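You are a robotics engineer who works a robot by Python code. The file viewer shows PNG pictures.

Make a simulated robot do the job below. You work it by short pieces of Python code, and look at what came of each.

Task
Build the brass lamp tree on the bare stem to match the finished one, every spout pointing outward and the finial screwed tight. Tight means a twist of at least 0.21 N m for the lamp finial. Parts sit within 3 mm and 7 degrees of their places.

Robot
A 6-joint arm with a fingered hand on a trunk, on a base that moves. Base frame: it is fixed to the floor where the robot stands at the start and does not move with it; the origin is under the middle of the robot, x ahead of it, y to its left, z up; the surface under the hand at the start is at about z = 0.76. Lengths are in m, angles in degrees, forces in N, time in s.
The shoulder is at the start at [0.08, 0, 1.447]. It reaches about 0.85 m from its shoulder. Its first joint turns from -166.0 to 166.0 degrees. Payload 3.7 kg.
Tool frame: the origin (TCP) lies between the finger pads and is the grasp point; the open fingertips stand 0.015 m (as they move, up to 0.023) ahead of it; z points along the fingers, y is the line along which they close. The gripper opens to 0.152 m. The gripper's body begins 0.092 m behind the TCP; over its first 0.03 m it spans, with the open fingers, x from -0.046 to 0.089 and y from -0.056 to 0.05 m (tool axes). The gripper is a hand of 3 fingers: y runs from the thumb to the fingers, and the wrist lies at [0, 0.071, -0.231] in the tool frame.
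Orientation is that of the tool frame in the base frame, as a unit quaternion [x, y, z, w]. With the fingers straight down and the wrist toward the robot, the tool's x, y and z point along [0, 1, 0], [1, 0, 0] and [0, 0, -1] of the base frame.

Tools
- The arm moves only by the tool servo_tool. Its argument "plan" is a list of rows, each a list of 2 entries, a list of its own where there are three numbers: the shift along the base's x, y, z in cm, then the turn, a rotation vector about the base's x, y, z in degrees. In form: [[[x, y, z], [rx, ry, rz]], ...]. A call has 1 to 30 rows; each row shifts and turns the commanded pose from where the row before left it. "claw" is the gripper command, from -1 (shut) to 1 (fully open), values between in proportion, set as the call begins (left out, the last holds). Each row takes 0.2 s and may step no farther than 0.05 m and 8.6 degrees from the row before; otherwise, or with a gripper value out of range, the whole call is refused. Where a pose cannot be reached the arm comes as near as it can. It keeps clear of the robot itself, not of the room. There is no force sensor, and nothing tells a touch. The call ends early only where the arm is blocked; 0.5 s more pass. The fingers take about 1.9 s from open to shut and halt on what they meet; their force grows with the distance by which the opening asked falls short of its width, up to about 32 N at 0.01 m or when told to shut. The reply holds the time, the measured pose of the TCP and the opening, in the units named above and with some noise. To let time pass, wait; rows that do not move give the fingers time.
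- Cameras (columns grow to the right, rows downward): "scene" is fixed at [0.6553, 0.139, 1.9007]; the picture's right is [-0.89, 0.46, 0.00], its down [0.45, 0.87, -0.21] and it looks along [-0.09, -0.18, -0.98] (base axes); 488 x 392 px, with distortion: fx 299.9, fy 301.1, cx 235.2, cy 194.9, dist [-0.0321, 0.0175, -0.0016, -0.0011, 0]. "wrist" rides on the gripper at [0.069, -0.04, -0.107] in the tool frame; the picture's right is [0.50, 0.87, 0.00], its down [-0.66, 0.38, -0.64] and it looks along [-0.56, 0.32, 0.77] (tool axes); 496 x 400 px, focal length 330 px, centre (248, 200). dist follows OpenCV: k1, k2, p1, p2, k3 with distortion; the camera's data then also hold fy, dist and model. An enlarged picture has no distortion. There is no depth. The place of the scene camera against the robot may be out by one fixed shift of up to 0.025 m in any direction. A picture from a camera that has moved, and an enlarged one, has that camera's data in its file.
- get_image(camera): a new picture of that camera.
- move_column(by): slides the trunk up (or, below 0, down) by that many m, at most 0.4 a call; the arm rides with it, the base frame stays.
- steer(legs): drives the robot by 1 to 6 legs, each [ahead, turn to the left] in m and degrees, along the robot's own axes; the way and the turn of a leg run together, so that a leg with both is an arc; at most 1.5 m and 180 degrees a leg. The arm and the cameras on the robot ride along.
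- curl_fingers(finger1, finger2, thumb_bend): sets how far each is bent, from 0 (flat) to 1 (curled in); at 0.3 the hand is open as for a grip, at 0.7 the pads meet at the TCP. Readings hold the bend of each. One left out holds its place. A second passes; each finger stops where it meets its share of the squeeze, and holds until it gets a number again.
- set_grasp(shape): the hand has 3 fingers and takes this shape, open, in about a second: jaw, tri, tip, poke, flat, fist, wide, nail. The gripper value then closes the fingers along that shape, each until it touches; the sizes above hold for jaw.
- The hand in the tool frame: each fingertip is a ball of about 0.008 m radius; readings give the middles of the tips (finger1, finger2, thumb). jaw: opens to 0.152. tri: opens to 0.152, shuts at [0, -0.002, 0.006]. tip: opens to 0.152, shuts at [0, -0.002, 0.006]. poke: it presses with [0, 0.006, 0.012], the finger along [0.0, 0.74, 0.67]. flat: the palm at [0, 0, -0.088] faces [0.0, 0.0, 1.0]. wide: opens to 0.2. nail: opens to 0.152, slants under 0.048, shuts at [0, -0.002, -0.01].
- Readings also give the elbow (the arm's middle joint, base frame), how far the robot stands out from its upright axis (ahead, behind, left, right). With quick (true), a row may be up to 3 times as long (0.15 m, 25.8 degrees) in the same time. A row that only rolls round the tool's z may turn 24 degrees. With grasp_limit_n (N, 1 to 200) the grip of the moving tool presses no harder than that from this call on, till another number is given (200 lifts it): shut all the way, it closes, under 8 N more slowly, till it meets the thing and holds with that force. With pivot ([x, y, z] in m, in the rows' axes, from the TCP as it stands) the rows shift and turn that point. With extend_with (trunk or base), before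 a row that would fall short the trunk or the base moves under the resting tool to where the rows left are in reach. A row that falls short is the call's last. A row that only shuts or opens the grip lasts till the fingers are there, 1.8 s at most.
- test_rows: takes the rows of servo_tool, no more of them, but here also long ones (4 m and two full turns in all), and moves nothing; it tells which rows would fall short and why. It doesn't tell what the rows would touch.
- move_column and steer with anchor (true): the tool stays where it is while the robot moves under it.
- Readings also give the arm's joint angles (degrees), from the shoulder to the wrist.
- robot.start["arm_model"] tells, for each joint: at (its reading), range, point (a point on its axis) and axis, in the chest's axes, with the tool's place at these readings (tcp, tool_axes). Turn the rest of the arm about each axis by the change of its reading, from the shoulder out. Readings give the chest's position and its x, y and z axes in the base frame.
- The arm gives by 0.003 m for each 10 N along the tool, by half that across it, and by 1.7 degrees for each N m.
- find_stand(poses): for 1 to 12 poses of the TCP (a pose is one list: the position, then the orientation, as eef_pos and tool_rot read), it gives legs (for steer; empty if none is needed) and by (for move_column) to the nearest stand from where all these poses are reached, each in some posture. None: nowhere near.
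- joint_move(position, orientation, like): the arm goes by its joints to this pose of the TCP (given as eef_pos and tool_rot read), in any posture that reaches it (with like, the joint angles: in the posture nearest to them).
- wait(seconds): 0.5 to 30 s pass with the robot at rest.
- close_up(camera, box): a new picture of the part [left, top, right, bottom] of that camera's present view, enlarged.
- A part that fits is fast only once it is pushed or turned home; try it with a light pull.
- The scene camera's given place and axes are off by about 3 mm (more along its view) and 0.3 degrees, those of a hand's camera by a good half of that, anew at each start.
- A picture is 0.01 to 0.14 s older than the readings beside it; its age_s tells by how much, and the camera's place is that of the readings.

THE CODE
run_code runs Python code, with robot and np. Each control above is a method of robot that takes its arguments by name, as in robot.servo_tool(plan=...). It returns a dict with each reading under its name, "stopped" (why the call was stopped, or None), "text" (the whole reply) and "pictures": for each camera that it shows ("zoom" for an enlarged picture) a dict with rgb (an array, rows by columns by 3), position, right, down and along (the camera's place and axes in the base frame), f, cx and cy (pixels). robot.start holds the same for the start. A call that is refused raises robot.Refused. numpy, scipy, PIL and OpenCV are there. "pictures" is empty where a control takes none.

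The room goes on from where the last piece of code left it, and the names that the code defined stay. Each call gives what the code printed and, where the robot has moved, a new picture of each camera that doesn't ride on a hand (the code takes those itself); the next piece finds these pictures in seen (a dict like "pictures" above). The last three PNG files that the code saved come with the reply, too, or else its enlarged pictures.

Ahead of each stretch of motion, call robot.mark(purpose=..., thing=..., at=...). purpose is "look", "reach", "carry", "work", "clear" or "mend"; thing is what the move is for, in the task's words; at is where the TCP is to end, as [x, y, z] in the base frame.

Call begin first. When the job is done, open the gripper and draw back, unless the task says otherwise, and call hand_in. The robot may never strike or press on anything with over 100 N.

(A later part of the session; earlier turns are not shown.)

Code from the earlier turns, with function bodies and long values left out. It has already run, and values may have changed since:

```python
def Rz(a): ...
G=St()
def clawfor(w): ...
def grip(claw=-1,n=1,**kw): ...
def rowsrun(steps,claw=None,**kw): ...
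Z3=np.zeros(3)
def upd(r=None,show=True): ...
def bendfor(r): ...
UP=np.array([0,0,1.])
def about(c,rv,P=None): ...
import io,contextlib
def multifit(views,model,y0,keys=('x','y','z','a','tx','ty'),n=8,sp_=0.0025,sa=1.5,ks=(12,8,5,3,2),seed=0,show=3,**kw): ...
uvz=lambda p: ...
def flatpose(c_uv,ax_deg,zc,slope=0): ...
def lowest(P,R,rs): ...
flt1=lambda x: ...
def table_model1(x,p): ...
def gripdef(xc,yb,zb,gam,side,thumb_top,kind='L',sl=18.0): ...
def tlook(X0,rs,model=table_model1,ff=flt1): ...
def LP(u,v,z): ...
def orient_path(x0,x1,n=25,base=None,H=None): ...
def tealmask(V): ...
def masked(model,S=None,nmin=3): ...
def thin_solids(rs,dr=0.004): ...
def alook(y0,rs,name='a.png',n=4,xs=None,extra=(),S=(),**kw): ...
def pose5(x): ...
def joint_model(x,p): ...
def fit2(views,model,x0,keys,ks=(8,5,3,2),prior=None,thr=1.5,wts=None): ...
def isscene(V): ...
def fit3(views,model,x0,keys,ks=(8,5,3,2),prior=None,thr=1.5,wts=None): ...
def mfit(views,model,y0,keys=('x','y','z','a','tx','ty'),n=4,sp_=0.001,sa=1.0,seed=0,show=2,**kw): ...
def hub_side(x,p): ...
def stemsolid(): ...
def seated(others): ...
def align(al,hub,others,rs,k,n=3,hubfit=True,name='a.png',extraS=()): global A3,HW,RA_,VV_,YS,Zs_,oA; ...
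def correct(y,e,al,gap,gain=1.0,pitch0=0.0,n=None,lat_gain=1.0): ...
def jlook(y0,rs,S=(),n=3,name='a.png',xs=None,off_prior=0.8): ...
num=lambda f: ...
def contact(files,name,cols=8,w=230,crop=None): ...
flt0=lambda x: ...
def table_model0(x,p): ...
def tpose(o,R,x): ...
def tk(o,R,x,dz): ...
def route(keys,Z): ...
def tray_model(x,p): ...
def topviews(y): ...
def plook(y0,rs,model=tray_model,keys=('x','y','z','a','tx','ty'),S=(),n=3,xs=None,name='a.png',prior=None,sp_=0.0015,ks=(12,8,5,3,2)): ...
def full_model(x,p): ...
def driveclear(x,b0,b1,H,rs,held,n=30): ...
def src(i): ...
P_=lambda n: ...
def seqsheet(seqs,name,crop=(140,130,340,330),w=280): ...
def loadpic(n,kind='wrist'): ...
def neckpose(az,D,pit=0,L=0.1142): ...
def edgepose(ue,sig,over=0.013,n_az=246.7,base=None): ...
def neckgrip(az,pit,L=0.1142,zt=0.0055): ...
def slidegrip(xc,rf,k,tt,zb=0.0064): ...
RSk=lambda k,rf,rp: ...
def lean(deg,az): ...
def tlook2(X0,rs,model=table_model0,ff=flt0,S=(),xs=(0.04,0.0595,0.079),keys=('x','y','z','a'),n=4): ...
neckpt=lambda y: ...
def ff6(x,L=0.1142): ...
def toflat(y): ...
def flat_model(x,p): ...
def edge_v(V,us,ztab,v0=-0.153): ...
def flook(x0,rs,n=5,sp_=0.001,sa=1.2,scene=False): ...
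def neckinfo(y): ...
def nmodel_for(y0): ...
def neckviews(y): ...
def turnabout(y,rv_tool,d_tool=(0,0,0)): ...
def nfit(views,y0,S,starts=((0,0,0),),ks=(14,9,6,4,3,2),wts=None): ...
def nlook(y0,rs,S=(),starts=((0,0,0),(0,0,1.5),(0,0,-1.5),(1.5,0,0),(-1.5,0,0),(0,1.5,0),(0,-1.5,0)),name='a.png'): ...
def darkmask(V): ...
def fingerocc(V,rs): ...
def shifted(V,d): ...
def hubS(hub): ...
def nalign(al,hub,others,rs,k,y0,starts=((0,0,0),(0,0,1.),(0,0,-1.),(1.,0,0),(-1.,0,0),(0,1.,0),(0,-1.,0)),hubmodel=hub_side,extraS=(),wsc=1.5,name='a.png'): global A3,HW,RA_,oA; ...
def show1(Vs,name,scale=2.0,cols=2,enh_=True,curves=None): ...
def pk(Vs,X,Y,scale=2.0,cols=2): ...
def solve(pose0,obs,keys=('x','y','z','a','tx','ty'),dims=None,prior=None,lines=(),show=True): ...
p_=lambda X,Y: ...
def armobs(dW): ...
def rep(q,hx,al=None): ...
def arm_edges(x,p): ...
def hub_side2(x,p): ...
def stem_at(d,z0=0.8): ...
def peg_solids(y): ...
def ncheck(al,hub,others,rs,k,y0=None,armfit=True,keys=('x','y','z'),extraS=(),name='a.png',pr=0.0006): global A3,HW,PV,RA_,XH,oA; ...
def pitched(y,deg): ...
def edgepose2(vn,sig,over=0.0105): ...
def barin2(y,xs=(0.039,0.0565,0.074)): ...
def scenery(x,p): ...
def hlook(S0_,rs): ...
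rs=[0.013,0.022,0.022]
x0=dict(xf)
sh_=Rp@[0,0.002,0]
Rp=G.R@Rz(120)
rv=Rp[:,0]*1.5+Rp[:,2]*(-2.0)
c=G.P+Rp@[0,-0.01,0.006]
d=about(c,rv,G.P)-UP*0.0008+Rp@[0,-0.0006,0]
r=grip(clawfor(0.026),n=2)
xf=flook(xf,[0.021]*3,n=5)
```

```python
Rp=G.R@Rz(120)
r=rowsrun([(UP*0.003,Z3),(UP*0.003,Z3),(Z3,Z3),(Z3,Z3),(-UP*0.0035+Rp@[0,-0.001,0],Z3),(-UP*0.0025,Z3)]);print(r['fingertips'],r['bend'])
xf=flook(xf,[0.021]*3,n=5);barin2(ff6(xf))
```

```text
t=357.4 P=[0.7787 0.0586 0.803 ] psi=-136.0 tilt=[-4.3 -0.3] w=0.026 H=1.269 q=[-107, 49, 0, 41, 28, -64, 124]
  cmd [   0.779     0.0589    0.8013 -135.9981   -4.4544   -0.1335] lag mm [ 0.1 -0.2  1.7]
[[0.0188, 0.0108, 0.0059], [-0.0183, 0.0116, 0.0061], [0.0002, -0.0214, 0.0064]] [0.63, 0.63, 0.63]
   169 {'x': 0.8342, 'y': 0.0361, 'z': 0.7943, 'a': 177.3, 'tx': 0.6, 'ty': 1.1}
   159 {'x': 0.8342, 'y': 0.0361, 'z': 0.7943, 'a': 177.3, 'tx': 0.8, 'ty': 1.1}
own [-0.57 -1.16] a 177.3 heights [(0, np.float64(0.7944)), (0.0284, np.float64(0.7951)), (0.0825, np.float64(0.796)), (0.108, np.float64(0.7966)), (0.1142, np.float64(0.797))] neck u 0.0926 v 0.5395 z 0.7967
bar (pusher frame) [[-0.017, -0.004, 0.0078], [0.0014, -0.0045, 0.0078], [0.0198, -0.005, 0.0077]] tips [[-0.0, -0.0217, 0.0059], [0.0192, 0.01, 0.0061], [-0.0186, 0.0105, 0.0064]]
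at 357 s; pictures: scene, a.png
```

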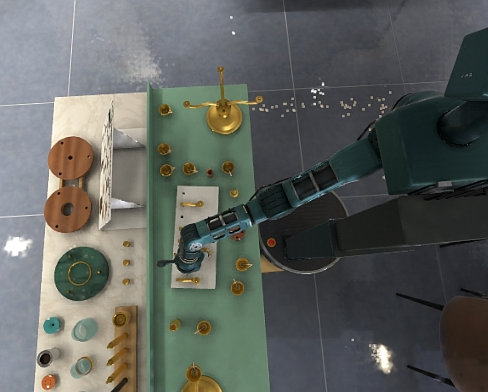

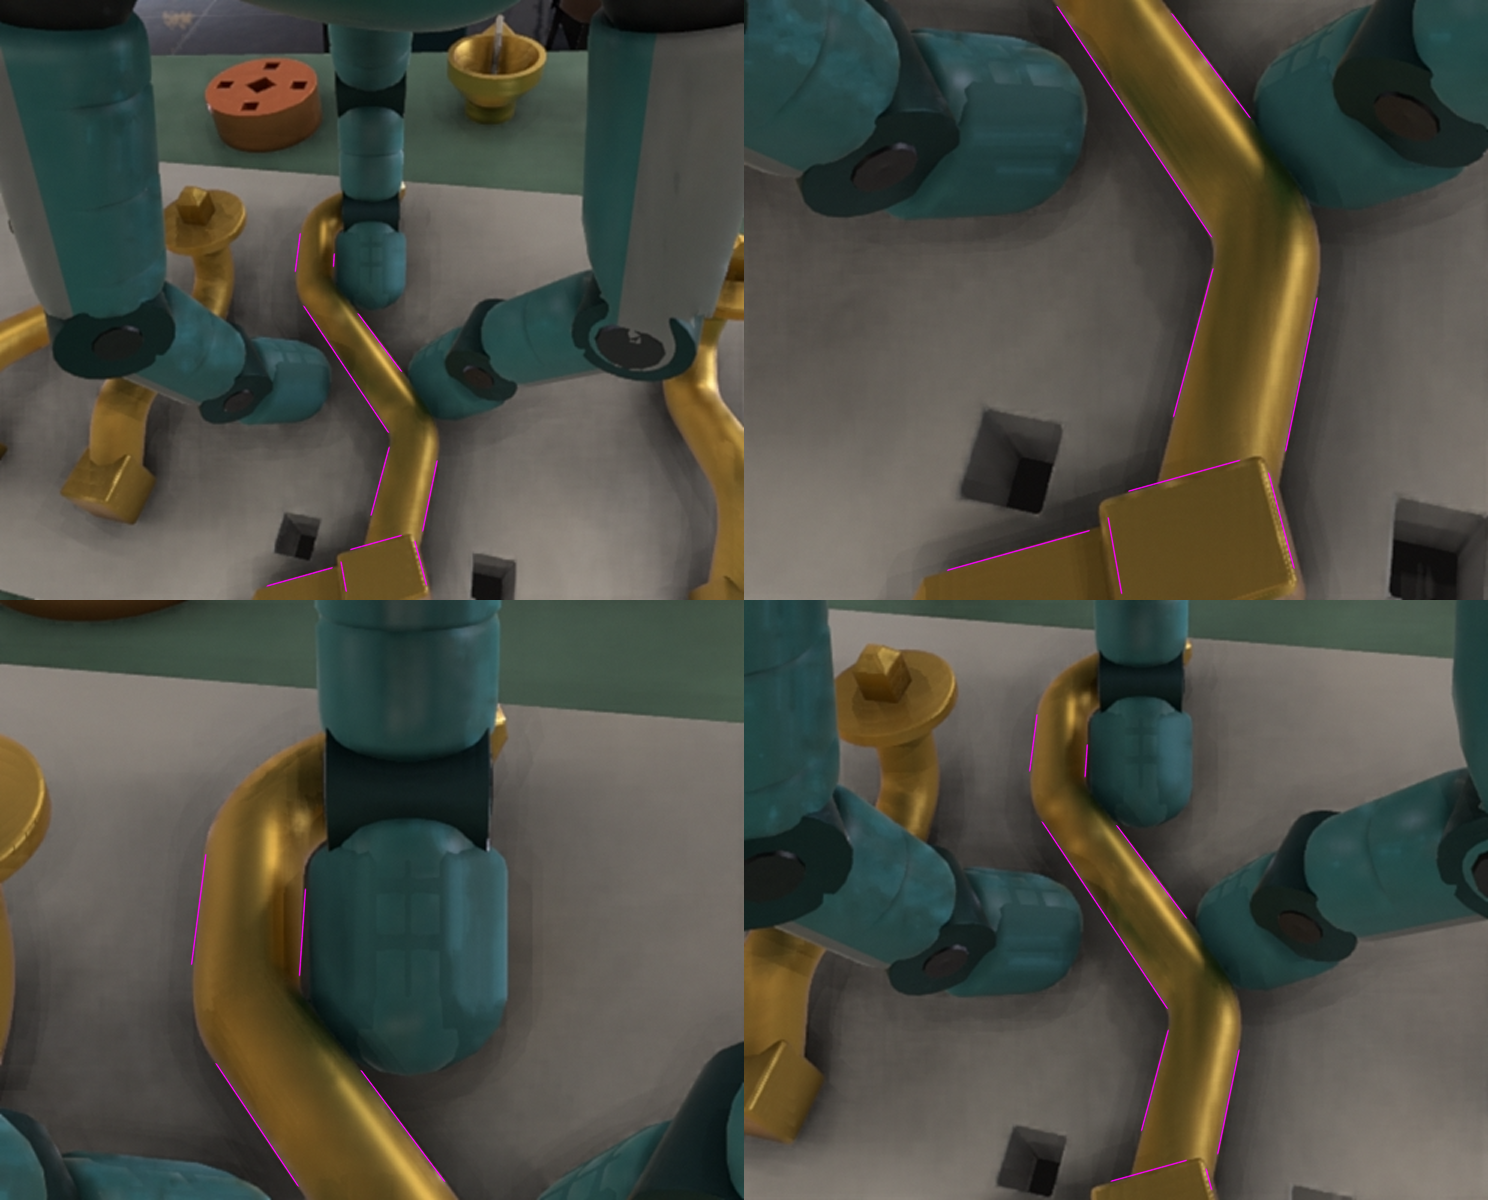

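```python
r=robot.curl_fingers(finger1=bendfor(0.009));upd(r);print(r['bend']);rs=[0.013,0.022,0.022]
x0=dict(xf);sh_=G.R@Rz(120)@[0,0.003,0];x0['x']+=sh_[0];x0['y']+=sh_[1]
xf=flook(x0,rs,n=8);barin2(ff6(xf))
```

```text
t=358.6 P=[0.7807 0.0563 0.804 ] psi=-136.1 tilt=[-4.4 -0.4] w=0.0155 H=1.269 q=[-107, 49, 0, 41, 28, -64, 124]
[0.67, 0.62, 0.63]
   95 {'x': 0.8333, 'y': 0.0377, 'z': 0.7967, 'a': 178.6, 'tx': -7.1, 'ty': -1.6}
   86 {'x': 0.8344, 'y': 0.038, 'z': 0.7899, 'a': 175.1, 'tx': 11.5, 'ty': -0.6}
own [7.06 1.81] a 178.6 heights [(0, np.float64(0.7957)), (0.0284, np.float64(0.7929)), (0.0825, np.float64(0.7934)), (0.108, np.float64(0.7918)), (0.1142, np.float64(0.7889))] neck u 0.0918 v 0.5378 z 0.7908
bar (pusher frame) [[-0.0145, -0.0002, 0.0109], [0.0039, -0.0011, 0.011], [0.0222, -0.0019, 0.0112]] tips [[-0.0005, -0.0129, 0.008], [0.0196, 0.0121, 0.007], [-0.019, 0.0109, 0.006]]
at 359 s; pictures: scene, a.png
```

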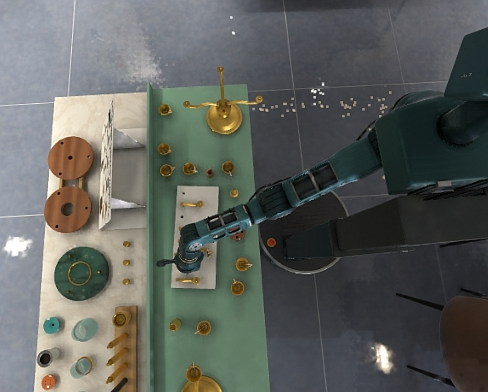

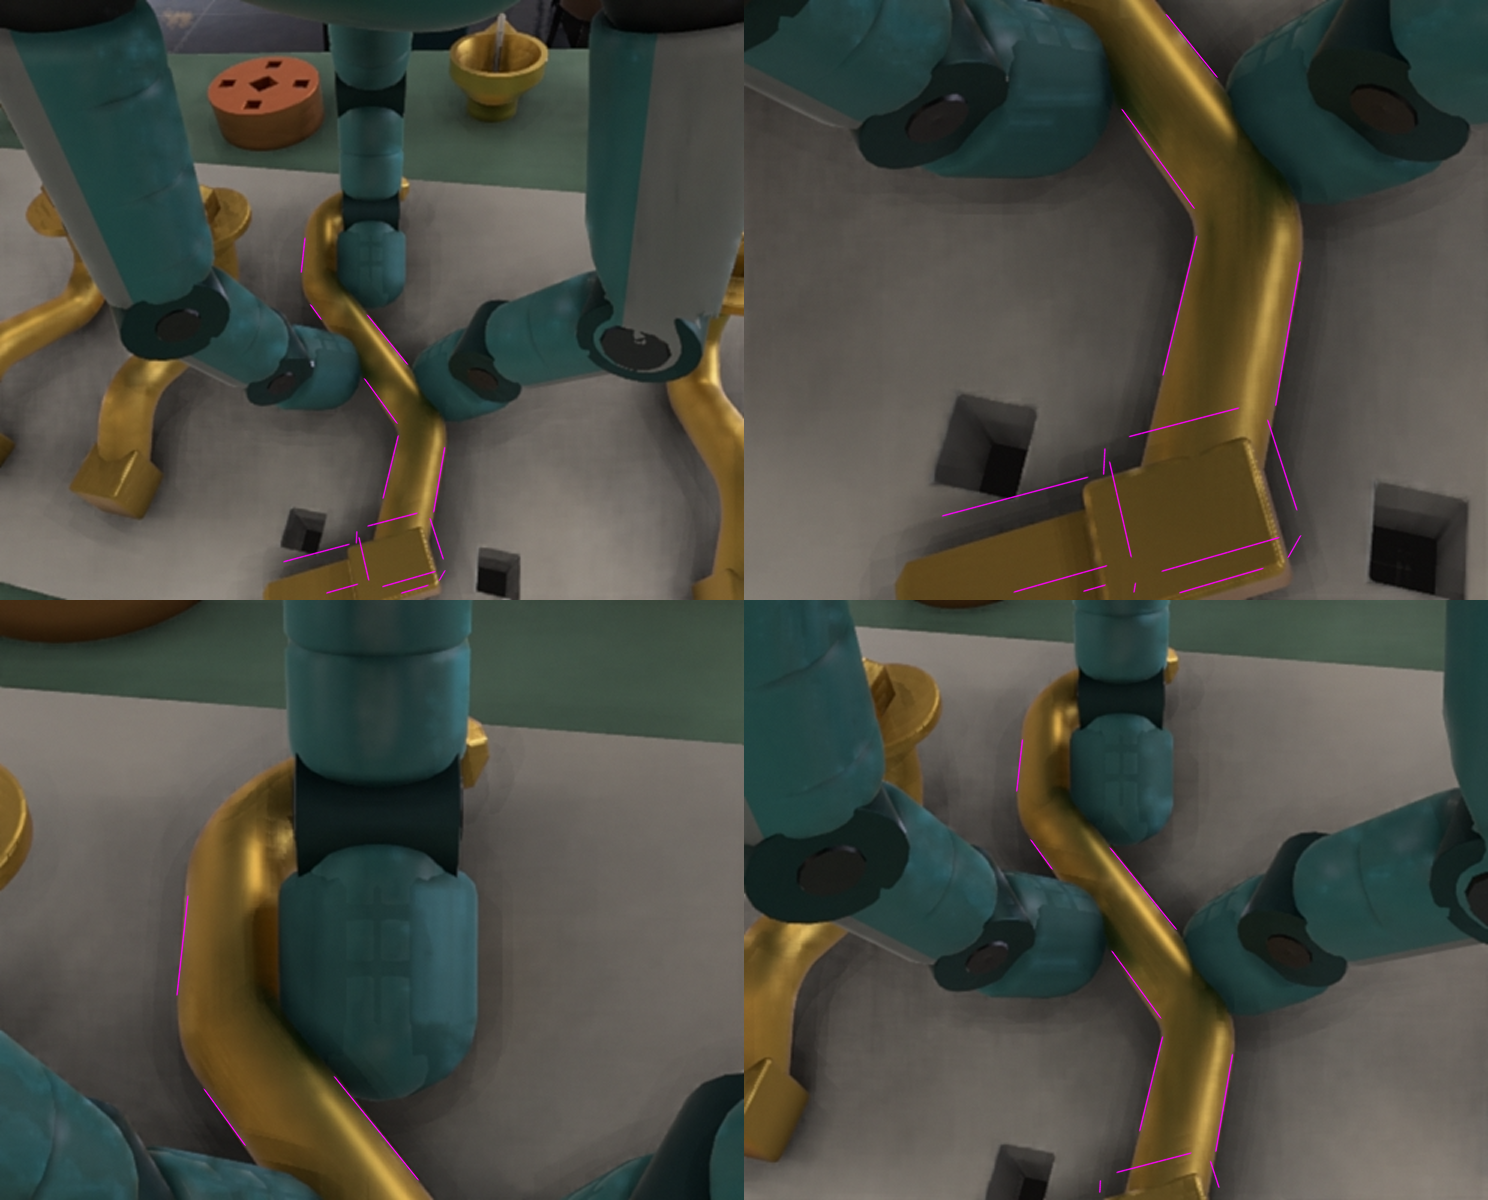

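```python
import time
print({k:(np.round(v,4) if isinstance(v,(np.ndarray,float)) else v) for k,v in vars(G).items() if k not in ('last','W')})
import re
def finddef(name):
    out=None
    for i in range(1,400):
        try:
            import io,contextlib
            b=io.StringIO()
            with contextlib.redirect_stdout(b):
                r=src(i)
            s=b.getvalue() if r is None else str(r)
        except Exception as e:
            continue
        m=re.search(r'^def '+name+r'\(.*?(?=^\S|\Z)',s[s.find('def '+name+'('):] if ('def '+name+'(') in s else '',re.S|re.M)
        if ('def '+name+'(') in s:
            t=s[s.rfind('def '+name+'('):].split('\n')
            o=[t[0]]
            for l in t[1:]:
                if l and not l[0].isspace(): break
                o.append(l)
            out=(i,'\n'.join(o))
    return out
for n in ['flook','edgepose2','barin2','inhand','fromhand','toolfor2','neckgrip']:
    print(finddef(n))
```

```text
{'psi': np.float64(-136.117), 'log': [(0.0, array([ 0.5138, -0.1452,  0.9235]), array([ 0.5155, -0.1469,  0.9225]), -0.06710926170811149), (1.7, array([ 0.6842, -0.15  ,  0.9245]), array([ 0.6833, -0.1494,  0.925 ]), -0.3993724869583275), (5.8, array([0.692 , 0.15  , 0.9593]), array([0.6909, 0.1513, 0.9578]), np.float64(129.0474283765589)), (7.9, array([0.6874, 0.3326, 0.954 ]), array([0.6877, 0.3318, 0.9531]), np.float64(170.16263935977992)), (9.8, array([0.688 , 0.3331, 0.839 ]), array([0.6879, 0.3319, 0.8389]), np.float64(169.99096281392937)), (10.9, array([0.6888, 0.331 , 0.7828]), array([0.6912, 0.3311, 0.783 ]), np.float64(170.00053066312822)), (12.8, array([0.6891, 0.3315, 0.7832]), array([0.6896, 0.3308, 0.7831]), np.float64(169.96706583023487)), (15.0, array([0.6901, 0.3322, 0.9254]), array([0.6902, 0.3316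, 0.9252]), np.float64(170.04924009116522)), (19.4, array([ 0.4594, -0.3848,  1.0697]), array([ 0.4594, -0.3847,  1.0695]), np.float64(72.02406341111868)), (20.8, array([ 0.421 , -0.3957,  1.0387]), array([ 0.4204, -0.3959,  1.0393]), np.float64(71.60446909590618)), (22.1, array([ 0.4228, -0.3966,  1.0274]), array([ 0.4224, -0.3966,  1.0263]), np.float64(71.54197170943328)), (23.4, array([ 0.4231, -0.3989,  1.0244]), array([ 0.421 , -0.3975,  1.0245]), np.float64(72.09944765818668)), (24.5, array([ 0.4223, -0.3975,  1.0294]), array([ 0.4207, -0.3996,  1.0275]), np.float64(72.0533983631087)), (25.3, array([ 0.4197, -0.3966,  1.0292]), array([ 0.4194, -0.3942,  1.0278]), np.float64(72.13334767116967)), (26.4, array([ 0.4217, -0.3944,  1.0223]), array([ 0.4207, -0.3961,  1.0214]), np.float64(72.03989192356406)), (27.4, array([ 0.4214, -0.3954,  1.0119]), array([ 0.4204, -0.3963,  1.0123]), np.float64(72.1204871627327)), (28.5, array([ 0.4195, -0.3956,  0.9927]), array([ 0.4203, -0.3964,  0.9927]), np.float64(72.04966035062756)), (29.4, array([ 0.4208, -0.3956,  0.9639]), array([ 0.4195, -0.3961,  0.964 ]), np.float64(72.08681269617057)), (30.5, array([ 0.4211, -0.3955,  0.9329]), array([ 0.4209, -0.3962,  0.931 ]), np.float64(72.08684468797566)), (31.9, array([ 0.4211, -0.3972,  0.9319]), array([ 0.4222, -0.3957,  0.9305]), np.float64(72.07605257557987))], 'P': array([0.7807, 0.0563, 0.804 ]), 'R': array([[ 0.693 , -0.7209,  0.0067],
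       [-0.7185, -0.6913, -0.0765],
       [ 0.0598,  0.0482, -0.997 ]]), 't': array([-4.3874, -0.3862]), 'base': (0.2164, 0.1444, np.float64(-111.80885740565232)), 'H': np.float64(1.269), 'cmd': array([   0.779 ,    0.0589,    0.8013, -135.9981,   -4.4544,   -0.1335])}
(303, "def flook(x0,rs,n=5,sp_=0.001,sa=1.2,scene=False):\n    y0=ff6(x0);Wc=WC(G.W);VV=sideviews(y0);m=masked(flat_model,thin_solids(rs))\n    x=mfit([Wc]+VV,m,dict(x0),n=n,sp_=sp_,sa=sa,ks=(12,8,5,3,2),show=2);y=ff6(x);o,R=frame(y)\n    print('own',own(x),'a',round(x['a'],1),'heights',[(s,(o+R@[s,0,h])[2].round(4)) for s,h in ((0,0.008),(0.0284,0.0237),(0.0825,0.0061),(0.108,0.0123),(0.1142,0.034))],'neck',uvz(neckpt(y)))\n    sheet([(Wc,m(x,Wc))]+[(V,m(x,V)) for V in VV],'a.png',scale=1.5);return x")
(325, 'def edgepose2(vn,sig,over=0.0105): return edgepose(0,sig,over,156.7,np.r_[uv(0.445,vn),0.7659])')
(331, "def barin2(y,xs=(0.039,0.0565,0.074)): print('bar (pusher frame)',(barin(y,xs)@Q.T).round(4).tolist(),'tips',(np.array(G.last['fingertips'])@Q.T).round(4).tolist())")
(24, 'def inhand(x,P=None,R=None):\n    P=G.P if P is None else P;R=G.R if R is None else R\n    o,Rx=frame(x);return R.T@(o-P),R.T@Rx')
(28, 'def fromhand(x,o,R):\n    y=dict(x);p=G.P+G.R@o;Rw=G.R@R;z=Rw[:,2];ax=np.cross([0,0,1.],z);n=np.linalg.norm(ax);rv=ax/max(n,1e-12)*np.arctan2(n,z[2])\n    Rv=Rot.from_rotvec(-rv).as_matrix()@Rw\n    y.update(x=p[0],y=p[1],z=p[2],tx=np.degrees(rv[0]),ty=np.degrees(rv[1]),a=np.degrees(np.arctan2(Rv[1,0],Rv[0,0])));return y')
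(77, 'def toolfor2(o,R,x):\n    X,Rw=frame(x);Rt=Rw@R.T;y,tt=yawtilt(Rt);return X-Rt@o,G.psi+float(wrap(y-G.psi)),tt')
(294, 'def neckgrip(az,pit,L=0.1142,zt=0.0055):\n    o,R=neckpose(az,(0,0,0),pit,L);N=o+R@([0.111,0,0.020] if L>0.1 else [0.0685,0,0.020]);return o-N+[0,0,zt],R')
at 359 s; pictures: none, as the robot has not moved
```

```python
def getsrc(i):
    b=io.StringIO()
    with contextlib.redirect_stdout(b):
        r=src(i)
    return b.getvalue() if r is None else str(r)
for i in (343,344,345):
    print('#----',i);print(getsrc(i))
for n in ['edgepose','barin','setpose','neckpose','neckpt','neckinfo','run','plan','safe','path','rows','nudge','grip','curl','steer','column','rowsrun','ik','margin','tk','standmap','driveclear','heldcaps','orient_path','route','fixmove','lean','sync','upd','check','down']:
    r=finddef(n)
    print('#',r[0] if r else None);print(r[1] if r else n+' none')
```

```text
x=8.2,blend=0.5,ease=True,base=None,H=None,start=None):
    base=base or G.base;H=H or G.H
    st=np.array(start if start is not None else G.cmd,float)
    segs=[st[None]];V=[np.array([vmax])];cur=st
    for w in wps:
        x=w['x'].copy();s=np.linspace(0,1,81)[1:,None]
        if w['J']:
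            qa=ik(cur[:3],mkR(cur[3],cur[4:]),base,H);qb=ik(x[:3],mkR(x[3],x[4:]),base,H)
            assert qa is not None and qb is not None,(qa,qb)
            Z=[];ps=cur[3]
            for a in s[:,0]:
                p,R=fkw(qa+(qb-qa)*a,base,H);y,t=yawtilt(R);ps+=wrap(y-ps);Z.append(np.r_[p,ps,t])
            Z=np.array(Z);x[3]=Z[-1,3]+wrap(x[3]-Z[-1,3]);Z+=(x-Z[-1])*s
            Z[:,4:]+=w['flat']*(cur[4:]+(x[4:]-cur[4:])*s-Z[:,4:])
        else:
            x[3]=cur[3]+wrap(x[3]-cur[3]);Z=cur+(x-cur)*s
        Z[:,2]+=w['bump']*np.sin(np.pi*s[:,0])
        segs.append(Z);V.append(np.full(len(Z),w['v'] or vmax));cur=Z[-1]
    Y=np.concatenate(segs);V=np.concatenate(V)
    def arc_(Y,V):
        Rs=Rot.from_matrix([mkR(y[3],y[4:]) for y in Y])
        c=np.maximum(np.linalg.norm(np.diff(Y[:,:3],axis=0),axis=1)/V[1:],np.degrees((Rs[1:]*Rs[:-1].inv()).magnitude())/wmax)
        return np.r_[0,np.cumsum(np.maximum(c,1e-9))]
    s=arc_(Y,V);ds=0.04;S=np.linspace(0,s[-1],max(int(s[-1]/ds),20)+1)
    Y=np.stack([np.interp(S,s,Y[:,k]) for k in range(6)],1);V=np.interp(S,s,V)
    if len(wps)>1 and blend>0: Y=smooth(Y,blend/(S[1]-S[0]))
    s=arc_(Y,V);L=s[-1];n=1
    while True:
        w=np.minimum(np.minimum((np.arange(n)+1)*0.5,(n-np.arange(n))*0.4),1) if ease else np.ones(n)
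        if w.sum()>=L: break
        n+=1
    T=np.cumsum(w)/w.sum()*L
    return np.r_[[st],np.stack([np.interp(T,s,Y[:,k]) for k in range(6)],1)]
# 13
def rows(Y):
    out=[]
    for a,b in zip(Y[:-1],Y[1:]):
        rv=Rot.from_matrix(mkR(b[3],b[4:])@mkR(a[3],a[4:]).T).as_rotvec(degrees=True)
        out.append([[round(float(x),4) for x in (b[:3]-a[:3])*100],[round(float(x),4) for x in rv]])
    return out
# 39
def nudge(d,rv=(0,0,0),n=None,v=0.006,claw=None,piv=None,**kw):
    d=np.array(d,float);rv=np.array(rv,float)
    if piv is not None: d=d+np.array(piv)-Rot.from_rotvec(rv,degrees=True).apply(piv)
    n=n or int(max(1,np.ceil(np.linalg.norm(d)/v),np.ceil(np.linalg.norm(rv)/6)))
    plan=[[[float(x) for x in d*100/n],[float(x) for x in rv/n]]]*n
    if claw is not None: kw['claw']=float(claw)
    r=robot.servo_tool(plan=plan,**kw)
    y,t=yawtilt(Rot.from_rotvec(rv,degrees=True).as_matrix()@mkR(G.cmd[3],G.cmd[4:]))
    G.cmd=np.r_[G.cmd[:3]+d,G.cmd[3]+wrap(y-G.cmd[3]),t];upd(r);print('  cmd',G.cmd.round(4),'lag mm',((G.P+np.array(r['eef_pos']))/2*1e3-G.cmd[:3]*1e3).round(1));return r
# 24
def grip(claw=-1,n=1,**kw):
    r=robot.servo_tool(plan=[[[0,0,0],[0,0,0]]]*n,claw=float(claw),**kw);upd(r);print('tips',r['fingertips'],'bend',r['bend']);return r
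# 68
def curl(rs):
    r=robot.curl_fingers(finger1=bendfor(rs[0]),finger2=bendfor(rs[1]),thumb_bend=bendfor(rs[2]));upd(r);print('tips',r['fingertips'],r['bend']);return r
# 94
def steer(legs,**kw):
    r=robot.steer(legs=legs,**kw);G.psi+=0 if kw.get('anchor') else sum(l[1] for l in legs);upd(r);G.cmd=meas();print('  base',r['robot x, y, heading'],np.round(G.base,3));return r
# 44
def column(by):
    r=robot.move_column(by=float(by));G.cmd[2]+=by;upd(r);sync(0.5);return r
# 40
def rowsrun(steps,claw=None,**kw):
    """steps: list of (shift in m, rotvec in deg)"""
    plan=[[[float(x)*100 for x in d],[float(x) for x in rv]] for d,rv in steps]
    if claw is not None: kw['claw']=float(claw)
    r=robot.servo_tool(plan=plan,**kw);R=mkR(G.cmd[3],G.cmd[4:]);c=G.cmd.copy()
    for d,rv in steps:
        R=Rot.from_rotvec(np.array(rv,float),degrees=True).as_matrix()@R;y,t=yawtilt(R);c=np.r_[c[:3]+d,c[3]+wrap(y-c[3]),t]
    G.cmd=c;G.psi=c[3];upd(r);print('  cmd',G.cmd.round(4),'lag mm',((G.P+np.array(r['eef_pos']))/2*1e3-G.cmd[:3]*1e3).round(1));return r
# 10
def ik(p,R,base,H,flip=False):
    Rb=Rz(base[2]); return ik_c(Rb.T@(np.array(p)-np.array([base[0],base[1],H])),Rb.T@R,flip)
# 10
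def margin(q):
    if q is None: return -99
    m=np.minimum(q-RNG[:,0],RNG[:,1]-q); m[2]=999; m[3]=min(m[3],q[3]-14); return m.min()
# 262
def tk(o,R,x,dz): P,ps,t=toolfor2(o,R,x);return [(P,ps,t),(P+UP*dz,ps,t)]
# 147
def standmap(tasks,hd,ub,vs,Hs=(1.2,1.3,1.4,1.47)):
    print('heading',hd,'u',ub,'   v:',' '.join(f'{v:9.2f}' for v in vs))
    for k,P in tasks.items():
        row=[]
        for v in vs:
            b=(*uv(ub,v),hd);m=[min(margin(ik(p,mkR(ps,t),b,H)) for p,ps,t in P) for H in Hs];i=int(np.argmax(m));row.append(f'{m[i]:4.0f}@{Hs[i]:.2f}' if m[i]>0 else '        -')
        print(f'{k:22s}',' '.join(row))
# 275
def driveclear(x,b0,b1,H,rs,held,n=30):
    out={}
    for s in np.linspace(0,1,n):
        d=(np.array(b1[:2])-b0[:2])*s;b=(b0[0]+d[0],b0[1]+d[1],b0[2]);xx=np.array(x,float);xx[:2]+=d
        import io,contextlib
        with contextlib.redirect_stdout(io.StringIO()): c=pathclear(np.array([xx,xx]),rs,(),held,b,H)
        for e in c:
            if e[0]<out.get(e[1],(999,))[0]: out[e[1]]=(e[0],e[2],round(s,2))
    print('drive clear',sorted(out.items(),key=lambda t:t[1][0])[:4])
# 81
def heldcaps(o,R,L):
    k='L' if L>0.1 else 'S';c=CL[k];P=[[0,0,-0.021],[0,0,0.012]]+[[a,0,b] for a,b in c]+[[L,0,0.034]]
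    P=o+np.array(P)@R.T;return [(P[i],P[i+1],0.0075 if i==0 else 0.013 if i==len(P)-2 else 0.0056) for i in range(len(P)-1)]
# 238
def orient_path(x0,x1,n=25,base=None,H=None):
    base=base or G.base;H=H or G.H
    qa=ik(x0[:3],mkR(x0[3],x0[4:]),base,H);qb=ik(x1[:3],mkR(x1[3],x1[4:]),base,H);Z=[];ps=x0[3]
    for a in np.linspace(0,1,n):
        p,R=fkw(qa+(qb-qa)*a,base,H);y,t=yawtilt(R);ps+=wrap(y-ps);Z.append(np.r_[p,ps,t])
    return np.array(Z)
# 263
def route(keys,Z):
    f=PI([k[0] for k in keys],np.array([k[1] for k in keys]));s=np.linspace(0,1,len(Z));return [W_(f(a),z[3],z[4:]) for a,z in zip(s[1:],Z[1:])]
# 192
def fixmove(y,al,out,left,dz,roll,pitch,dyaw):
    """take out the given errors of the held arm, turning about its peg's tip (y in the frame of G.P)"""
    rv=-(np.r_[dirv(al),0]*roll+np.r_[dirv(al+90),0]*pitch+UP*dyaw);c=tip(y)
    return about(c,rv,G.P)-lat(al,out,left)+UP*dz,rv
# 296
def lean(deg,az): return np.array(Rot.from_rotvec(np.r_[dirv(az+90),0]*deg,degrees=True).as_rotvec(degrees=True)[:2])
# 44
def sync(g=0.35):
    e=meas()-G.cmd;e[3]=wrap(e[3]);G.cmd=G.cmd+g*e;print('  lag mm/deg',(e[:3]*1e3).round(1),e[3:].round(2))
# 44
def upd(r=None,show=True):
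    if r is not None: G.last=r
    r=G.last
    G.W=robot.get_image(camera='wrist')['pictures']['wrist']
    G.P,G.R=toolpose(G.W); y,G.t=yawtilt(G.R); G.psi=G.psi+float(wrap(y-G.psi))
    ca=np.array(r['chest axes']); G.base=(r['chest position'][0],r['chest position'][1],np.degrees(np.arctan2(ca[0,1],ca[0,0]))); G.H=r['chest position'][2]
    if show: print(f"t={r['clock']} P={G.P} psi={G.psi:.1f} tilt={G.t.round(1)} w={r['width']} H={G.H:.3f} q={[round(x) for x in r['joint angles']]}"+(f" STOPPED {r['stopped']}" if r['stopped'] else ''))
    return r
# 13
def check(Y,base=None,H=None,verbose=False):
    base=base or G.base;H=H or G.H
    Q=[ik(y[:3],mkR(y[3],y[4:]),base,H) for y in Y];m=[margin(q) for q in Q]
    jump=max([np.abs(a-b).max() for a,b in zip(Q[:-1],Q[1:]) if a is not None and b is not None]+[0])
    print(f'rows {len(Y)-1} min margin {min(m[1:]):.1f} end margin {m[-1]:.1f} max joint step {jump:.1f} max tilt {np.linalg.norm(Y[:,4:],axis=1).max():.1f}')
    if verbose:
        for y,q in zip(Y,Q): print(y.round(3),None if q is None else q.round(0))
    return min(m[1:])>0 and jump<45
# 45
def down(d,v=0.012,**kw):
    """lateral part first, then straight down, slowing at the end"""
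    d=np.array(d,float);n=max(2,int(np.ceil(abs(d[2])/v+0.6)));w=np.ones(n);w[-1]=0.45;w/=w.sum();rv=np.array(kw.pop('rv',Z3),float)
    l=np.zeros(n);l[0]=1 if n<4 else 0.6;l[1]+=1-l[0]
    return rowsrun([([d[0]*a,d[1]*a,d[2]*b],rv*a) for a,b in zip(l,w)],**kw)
at 359 s; pictures: none, as the robot has not moved
```

```python
for i in (343,344,345):
    print('#----',i);print(getsrc(i))
for n in ['edgepose','barin','setpose','neckpose','neckpt','neckinfo','run','plan','safe','pathclear','benchclear']:
    r=finddef(n)
    print('#',r[0] if r else None);print(r[1] if r else n+' none')
```

```text
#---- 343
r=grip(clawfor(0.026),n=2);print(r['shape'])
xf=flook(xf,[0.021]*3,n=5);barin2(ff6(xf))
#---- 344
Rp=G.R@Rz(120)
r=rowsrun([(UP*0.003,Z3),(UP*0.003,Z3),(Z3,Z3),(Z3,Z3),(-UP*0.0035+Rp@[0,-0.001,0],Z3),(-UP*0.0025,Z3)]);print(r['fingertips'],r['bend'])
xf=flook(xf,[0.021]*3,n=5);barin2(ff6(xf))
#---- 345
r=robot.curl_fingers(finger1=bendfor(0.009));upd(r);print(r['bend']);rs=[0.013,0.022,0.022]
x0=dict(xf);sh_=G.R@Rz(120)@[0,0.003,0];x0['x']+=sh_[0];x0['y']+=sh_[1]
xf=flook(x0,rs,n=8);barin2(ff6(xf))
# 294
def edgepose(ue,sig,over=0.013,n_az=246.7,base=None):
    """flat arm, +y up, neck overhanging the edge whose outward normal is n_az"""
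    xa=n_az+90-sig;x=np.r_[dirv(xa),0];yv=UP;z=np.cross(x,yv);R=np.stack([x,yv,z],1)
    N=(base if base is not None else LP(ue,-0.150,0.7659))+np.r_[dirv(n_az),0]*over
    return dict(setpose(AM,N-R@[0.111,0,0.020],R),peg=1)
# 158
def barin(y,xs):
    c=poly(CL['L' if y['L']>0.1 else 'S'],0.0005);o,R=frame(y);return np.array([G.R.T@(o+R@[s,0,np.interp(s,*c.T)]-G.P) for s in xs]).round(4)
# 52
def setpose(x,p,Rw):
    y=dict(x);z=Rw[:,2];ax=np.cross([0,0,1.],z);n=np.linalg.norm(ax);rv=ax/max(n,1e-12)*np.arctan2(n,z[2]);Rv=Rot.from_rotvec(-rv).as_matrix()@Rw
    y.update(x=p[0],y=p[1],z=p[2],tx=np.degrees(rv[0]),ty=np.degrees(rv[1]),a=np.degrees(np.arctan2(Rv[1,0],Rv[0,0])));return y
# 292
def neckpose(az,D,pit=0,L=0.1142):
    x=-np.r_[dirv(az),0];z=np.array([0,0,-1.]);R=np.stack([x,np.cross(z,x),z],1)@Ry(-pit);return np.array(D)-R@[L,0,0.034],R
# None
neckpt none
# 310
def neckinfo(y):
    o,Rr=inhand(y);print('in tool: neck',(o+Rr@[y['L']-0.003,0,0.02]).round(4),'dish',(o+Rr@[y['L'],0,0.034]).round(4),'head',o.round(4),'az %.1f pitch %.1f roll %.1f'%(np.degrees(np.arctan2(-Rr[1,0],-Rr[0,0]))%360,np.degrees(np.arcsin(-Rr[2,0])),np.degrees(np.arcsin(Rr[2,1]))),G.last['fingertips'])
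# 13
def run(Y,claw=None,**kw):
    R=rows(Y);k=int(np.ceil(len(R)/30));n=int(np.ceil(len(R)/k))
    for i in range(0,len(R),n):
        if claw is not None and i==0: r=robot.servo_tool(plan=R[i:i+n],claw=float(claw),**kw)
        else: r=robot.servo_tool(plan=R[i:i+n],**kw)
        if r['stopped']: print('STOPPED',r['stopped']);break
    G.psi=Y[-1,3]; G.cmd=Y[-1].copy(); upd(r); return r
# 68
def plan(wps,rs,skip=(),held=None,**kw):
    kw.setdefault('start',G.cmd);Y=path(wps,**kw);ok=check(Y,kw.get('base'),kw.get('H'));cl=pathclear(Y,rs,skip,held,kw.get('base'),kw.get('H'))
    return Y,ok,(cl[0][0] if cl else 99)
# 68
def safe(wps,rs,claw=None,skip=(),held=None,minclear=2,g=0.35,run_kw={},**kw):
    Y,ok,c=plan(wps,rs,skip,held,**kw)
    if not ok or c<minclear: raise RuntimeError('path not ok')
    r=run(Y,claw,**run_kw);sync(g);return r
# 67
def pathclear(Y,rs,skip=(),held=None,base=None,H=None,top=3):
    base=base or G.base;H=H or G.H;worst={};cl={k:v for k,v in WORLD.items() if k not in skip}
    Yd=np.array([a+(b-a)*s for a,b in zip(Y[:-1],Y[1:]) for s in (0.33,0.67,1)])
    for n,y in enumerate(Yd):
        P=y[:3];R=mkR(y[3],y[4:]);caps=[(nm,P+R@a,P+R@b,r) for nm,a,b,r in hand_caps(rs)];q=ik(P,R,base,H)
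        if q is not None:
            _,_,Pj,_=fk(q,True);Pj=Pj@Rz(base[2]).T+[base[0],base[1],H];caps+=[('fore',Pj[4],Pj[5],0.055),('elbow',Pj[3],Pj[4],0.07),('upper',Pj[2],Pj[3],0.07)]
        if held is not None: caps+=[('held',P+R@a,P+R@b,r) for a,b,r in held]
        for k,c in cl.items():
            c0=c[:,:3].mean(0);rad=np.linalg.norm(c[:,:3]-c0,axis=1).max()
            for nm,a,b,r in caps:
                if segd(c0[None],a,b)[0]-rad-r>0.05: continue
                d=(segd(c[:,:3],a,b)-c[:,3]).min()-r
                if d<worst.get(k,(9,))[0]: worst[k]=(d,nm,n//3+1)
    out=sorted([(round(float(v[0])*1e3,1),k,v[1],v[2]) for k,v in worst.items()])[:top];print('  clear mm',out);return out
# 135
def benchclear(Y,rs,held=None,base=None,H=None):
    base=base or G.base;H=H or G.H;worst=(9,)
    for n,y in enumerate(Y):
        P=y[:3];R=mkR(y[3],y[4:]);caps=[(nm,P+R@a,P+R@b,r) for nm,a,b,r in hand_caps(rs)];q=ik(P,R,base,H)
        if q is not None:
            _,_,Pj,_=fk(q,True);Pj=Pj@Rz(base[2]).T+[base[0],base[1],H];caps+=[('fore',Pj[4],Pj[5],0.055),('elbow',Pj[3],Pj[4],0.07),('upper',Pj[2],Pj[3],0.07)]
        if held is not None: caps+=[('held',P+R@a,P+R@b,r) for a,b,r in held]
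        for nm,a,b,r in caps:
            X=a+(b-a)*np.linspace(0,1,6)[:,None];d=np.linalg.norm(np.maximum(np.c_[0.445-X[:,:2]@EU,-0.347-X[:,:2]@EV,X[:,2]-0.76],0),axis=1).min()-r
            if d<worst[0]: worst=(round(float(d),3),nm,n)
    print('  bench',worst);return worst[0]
at 359 s; pictures: none, as the robot has not moved
```

```python
x0=dict(xf);x0.update(x=0.8355,y=0.035,z=0.794,a=177)
print({k:v for k,v in xf.items() if k in ('x','y','z','a','tx','ty')})
xf=flook(x0,rs,n=8);barin2(ff6(xf))
```

```text
{'x': np.float64(0.8332970539741411), 'y': np.float64(0.03769786449606386), 'z': np.float64(0.7967111140828482), 'tx': np.float64(-7.107921763762407), 'ty': np.float64(-1.6334961698304127), 'a': np.float64(178.56991601376743)}
   108 {'x': 0.8358, 'y': 0.0353, 'z': 0.7953, 'a': 176.8, 'tx': 0.3, 'ty': -3.7}
   105 {'x': 0.8353, 'y': 0.0349, 'z': 0.7945, 'a': 178.7, 'tx': -6.1, 'ty': 0.7}
own [-0.48  3.63] a 176.8 heights [(0, np.float64(0.7953)), (0.0284, np.float64(0.7937)), (0.0825, np.float64(0.7901)), (0.108, np.float64(0.7885)), (0.1142, np.float64(0.7883))] neck u 0.0944 v 0.5404 z 0.7884
bar (pusher frame) [[-0.0174, -0.002, 0.011], [0.0009, -0.0022, 0.0124], [0.0193, -0.0024, 0.0138]] tips [[-0.0005, -0.0129, 0.008], [0.0196, 0.0121, 0.007], [-0.019, 0.0109, 0.006]]
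at 359 s; pictures: a.png
```

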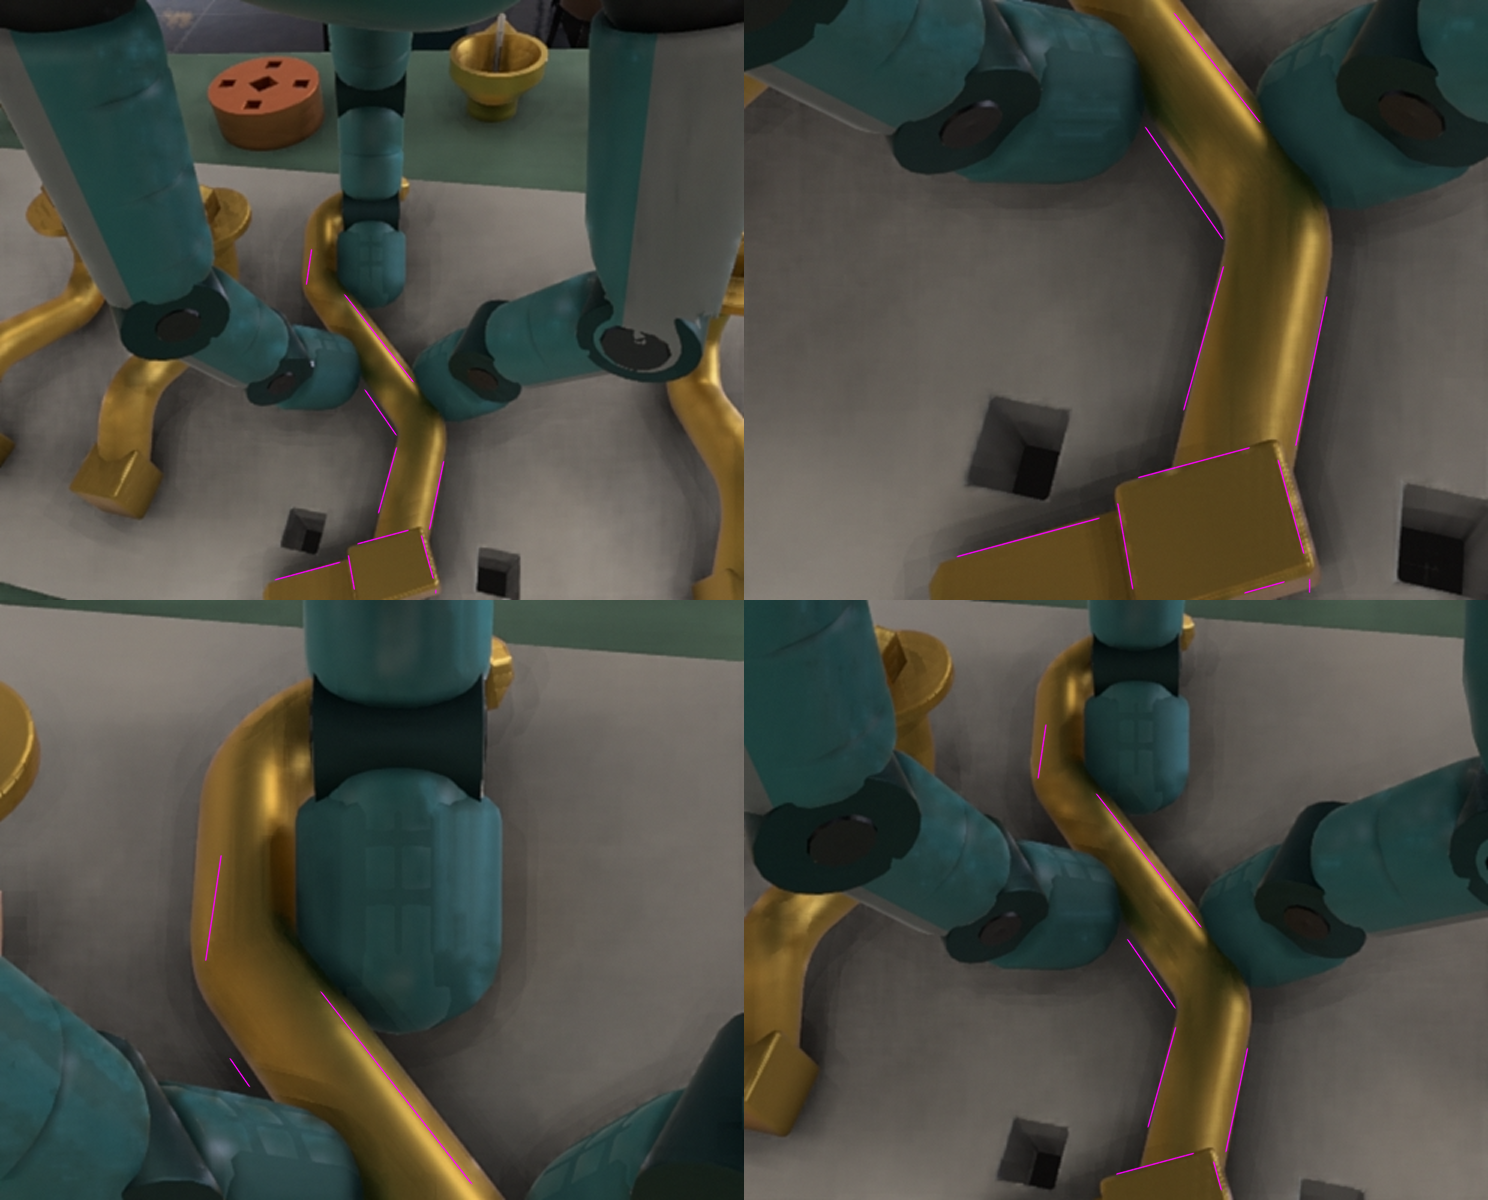

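```python
robot.mark(purpose='mend',thing='long arm lying on the tray',at=[float(x) for x in G.P+UP*0.008])
W0=G.W
r=rowsrun([(UP*0.003,Z3),(UP*0.003,Z3),(UP*0.003,Z3)]);print(r['fingertips'],r['bend'])
from PIL import Image
a=np.hstack([W0['rgb'][::-1,::-1],G.W['rgb'][::-1,::-1]]);Image.fromarray(a).resize((a.shape[1]*3//2,a.shape[0]*3//2),Image.LANCZOS).save('a.png')
```

```text
t=359.7 P=[0.7776 0.0601 0.8112] psi=-135.9 tilt=[-4.2 -0.3] w=0.0152 H=1.268 q=[-107, 48, 0, 44, 28, -66, 125]
  cmd [   0.779     0.0589    0.8103 -135.9981   -4.4544   -0.1335] lag mm [-1.2  0.6  0.1]
[[0.0114, 0.006, 0.008], [-0.0199, 0.0118, 0.0076], [0.0, -0.0219, 0.006]] [0.67, 0.62, 0.63]
at 360 s; pictures: scene, a.png
```

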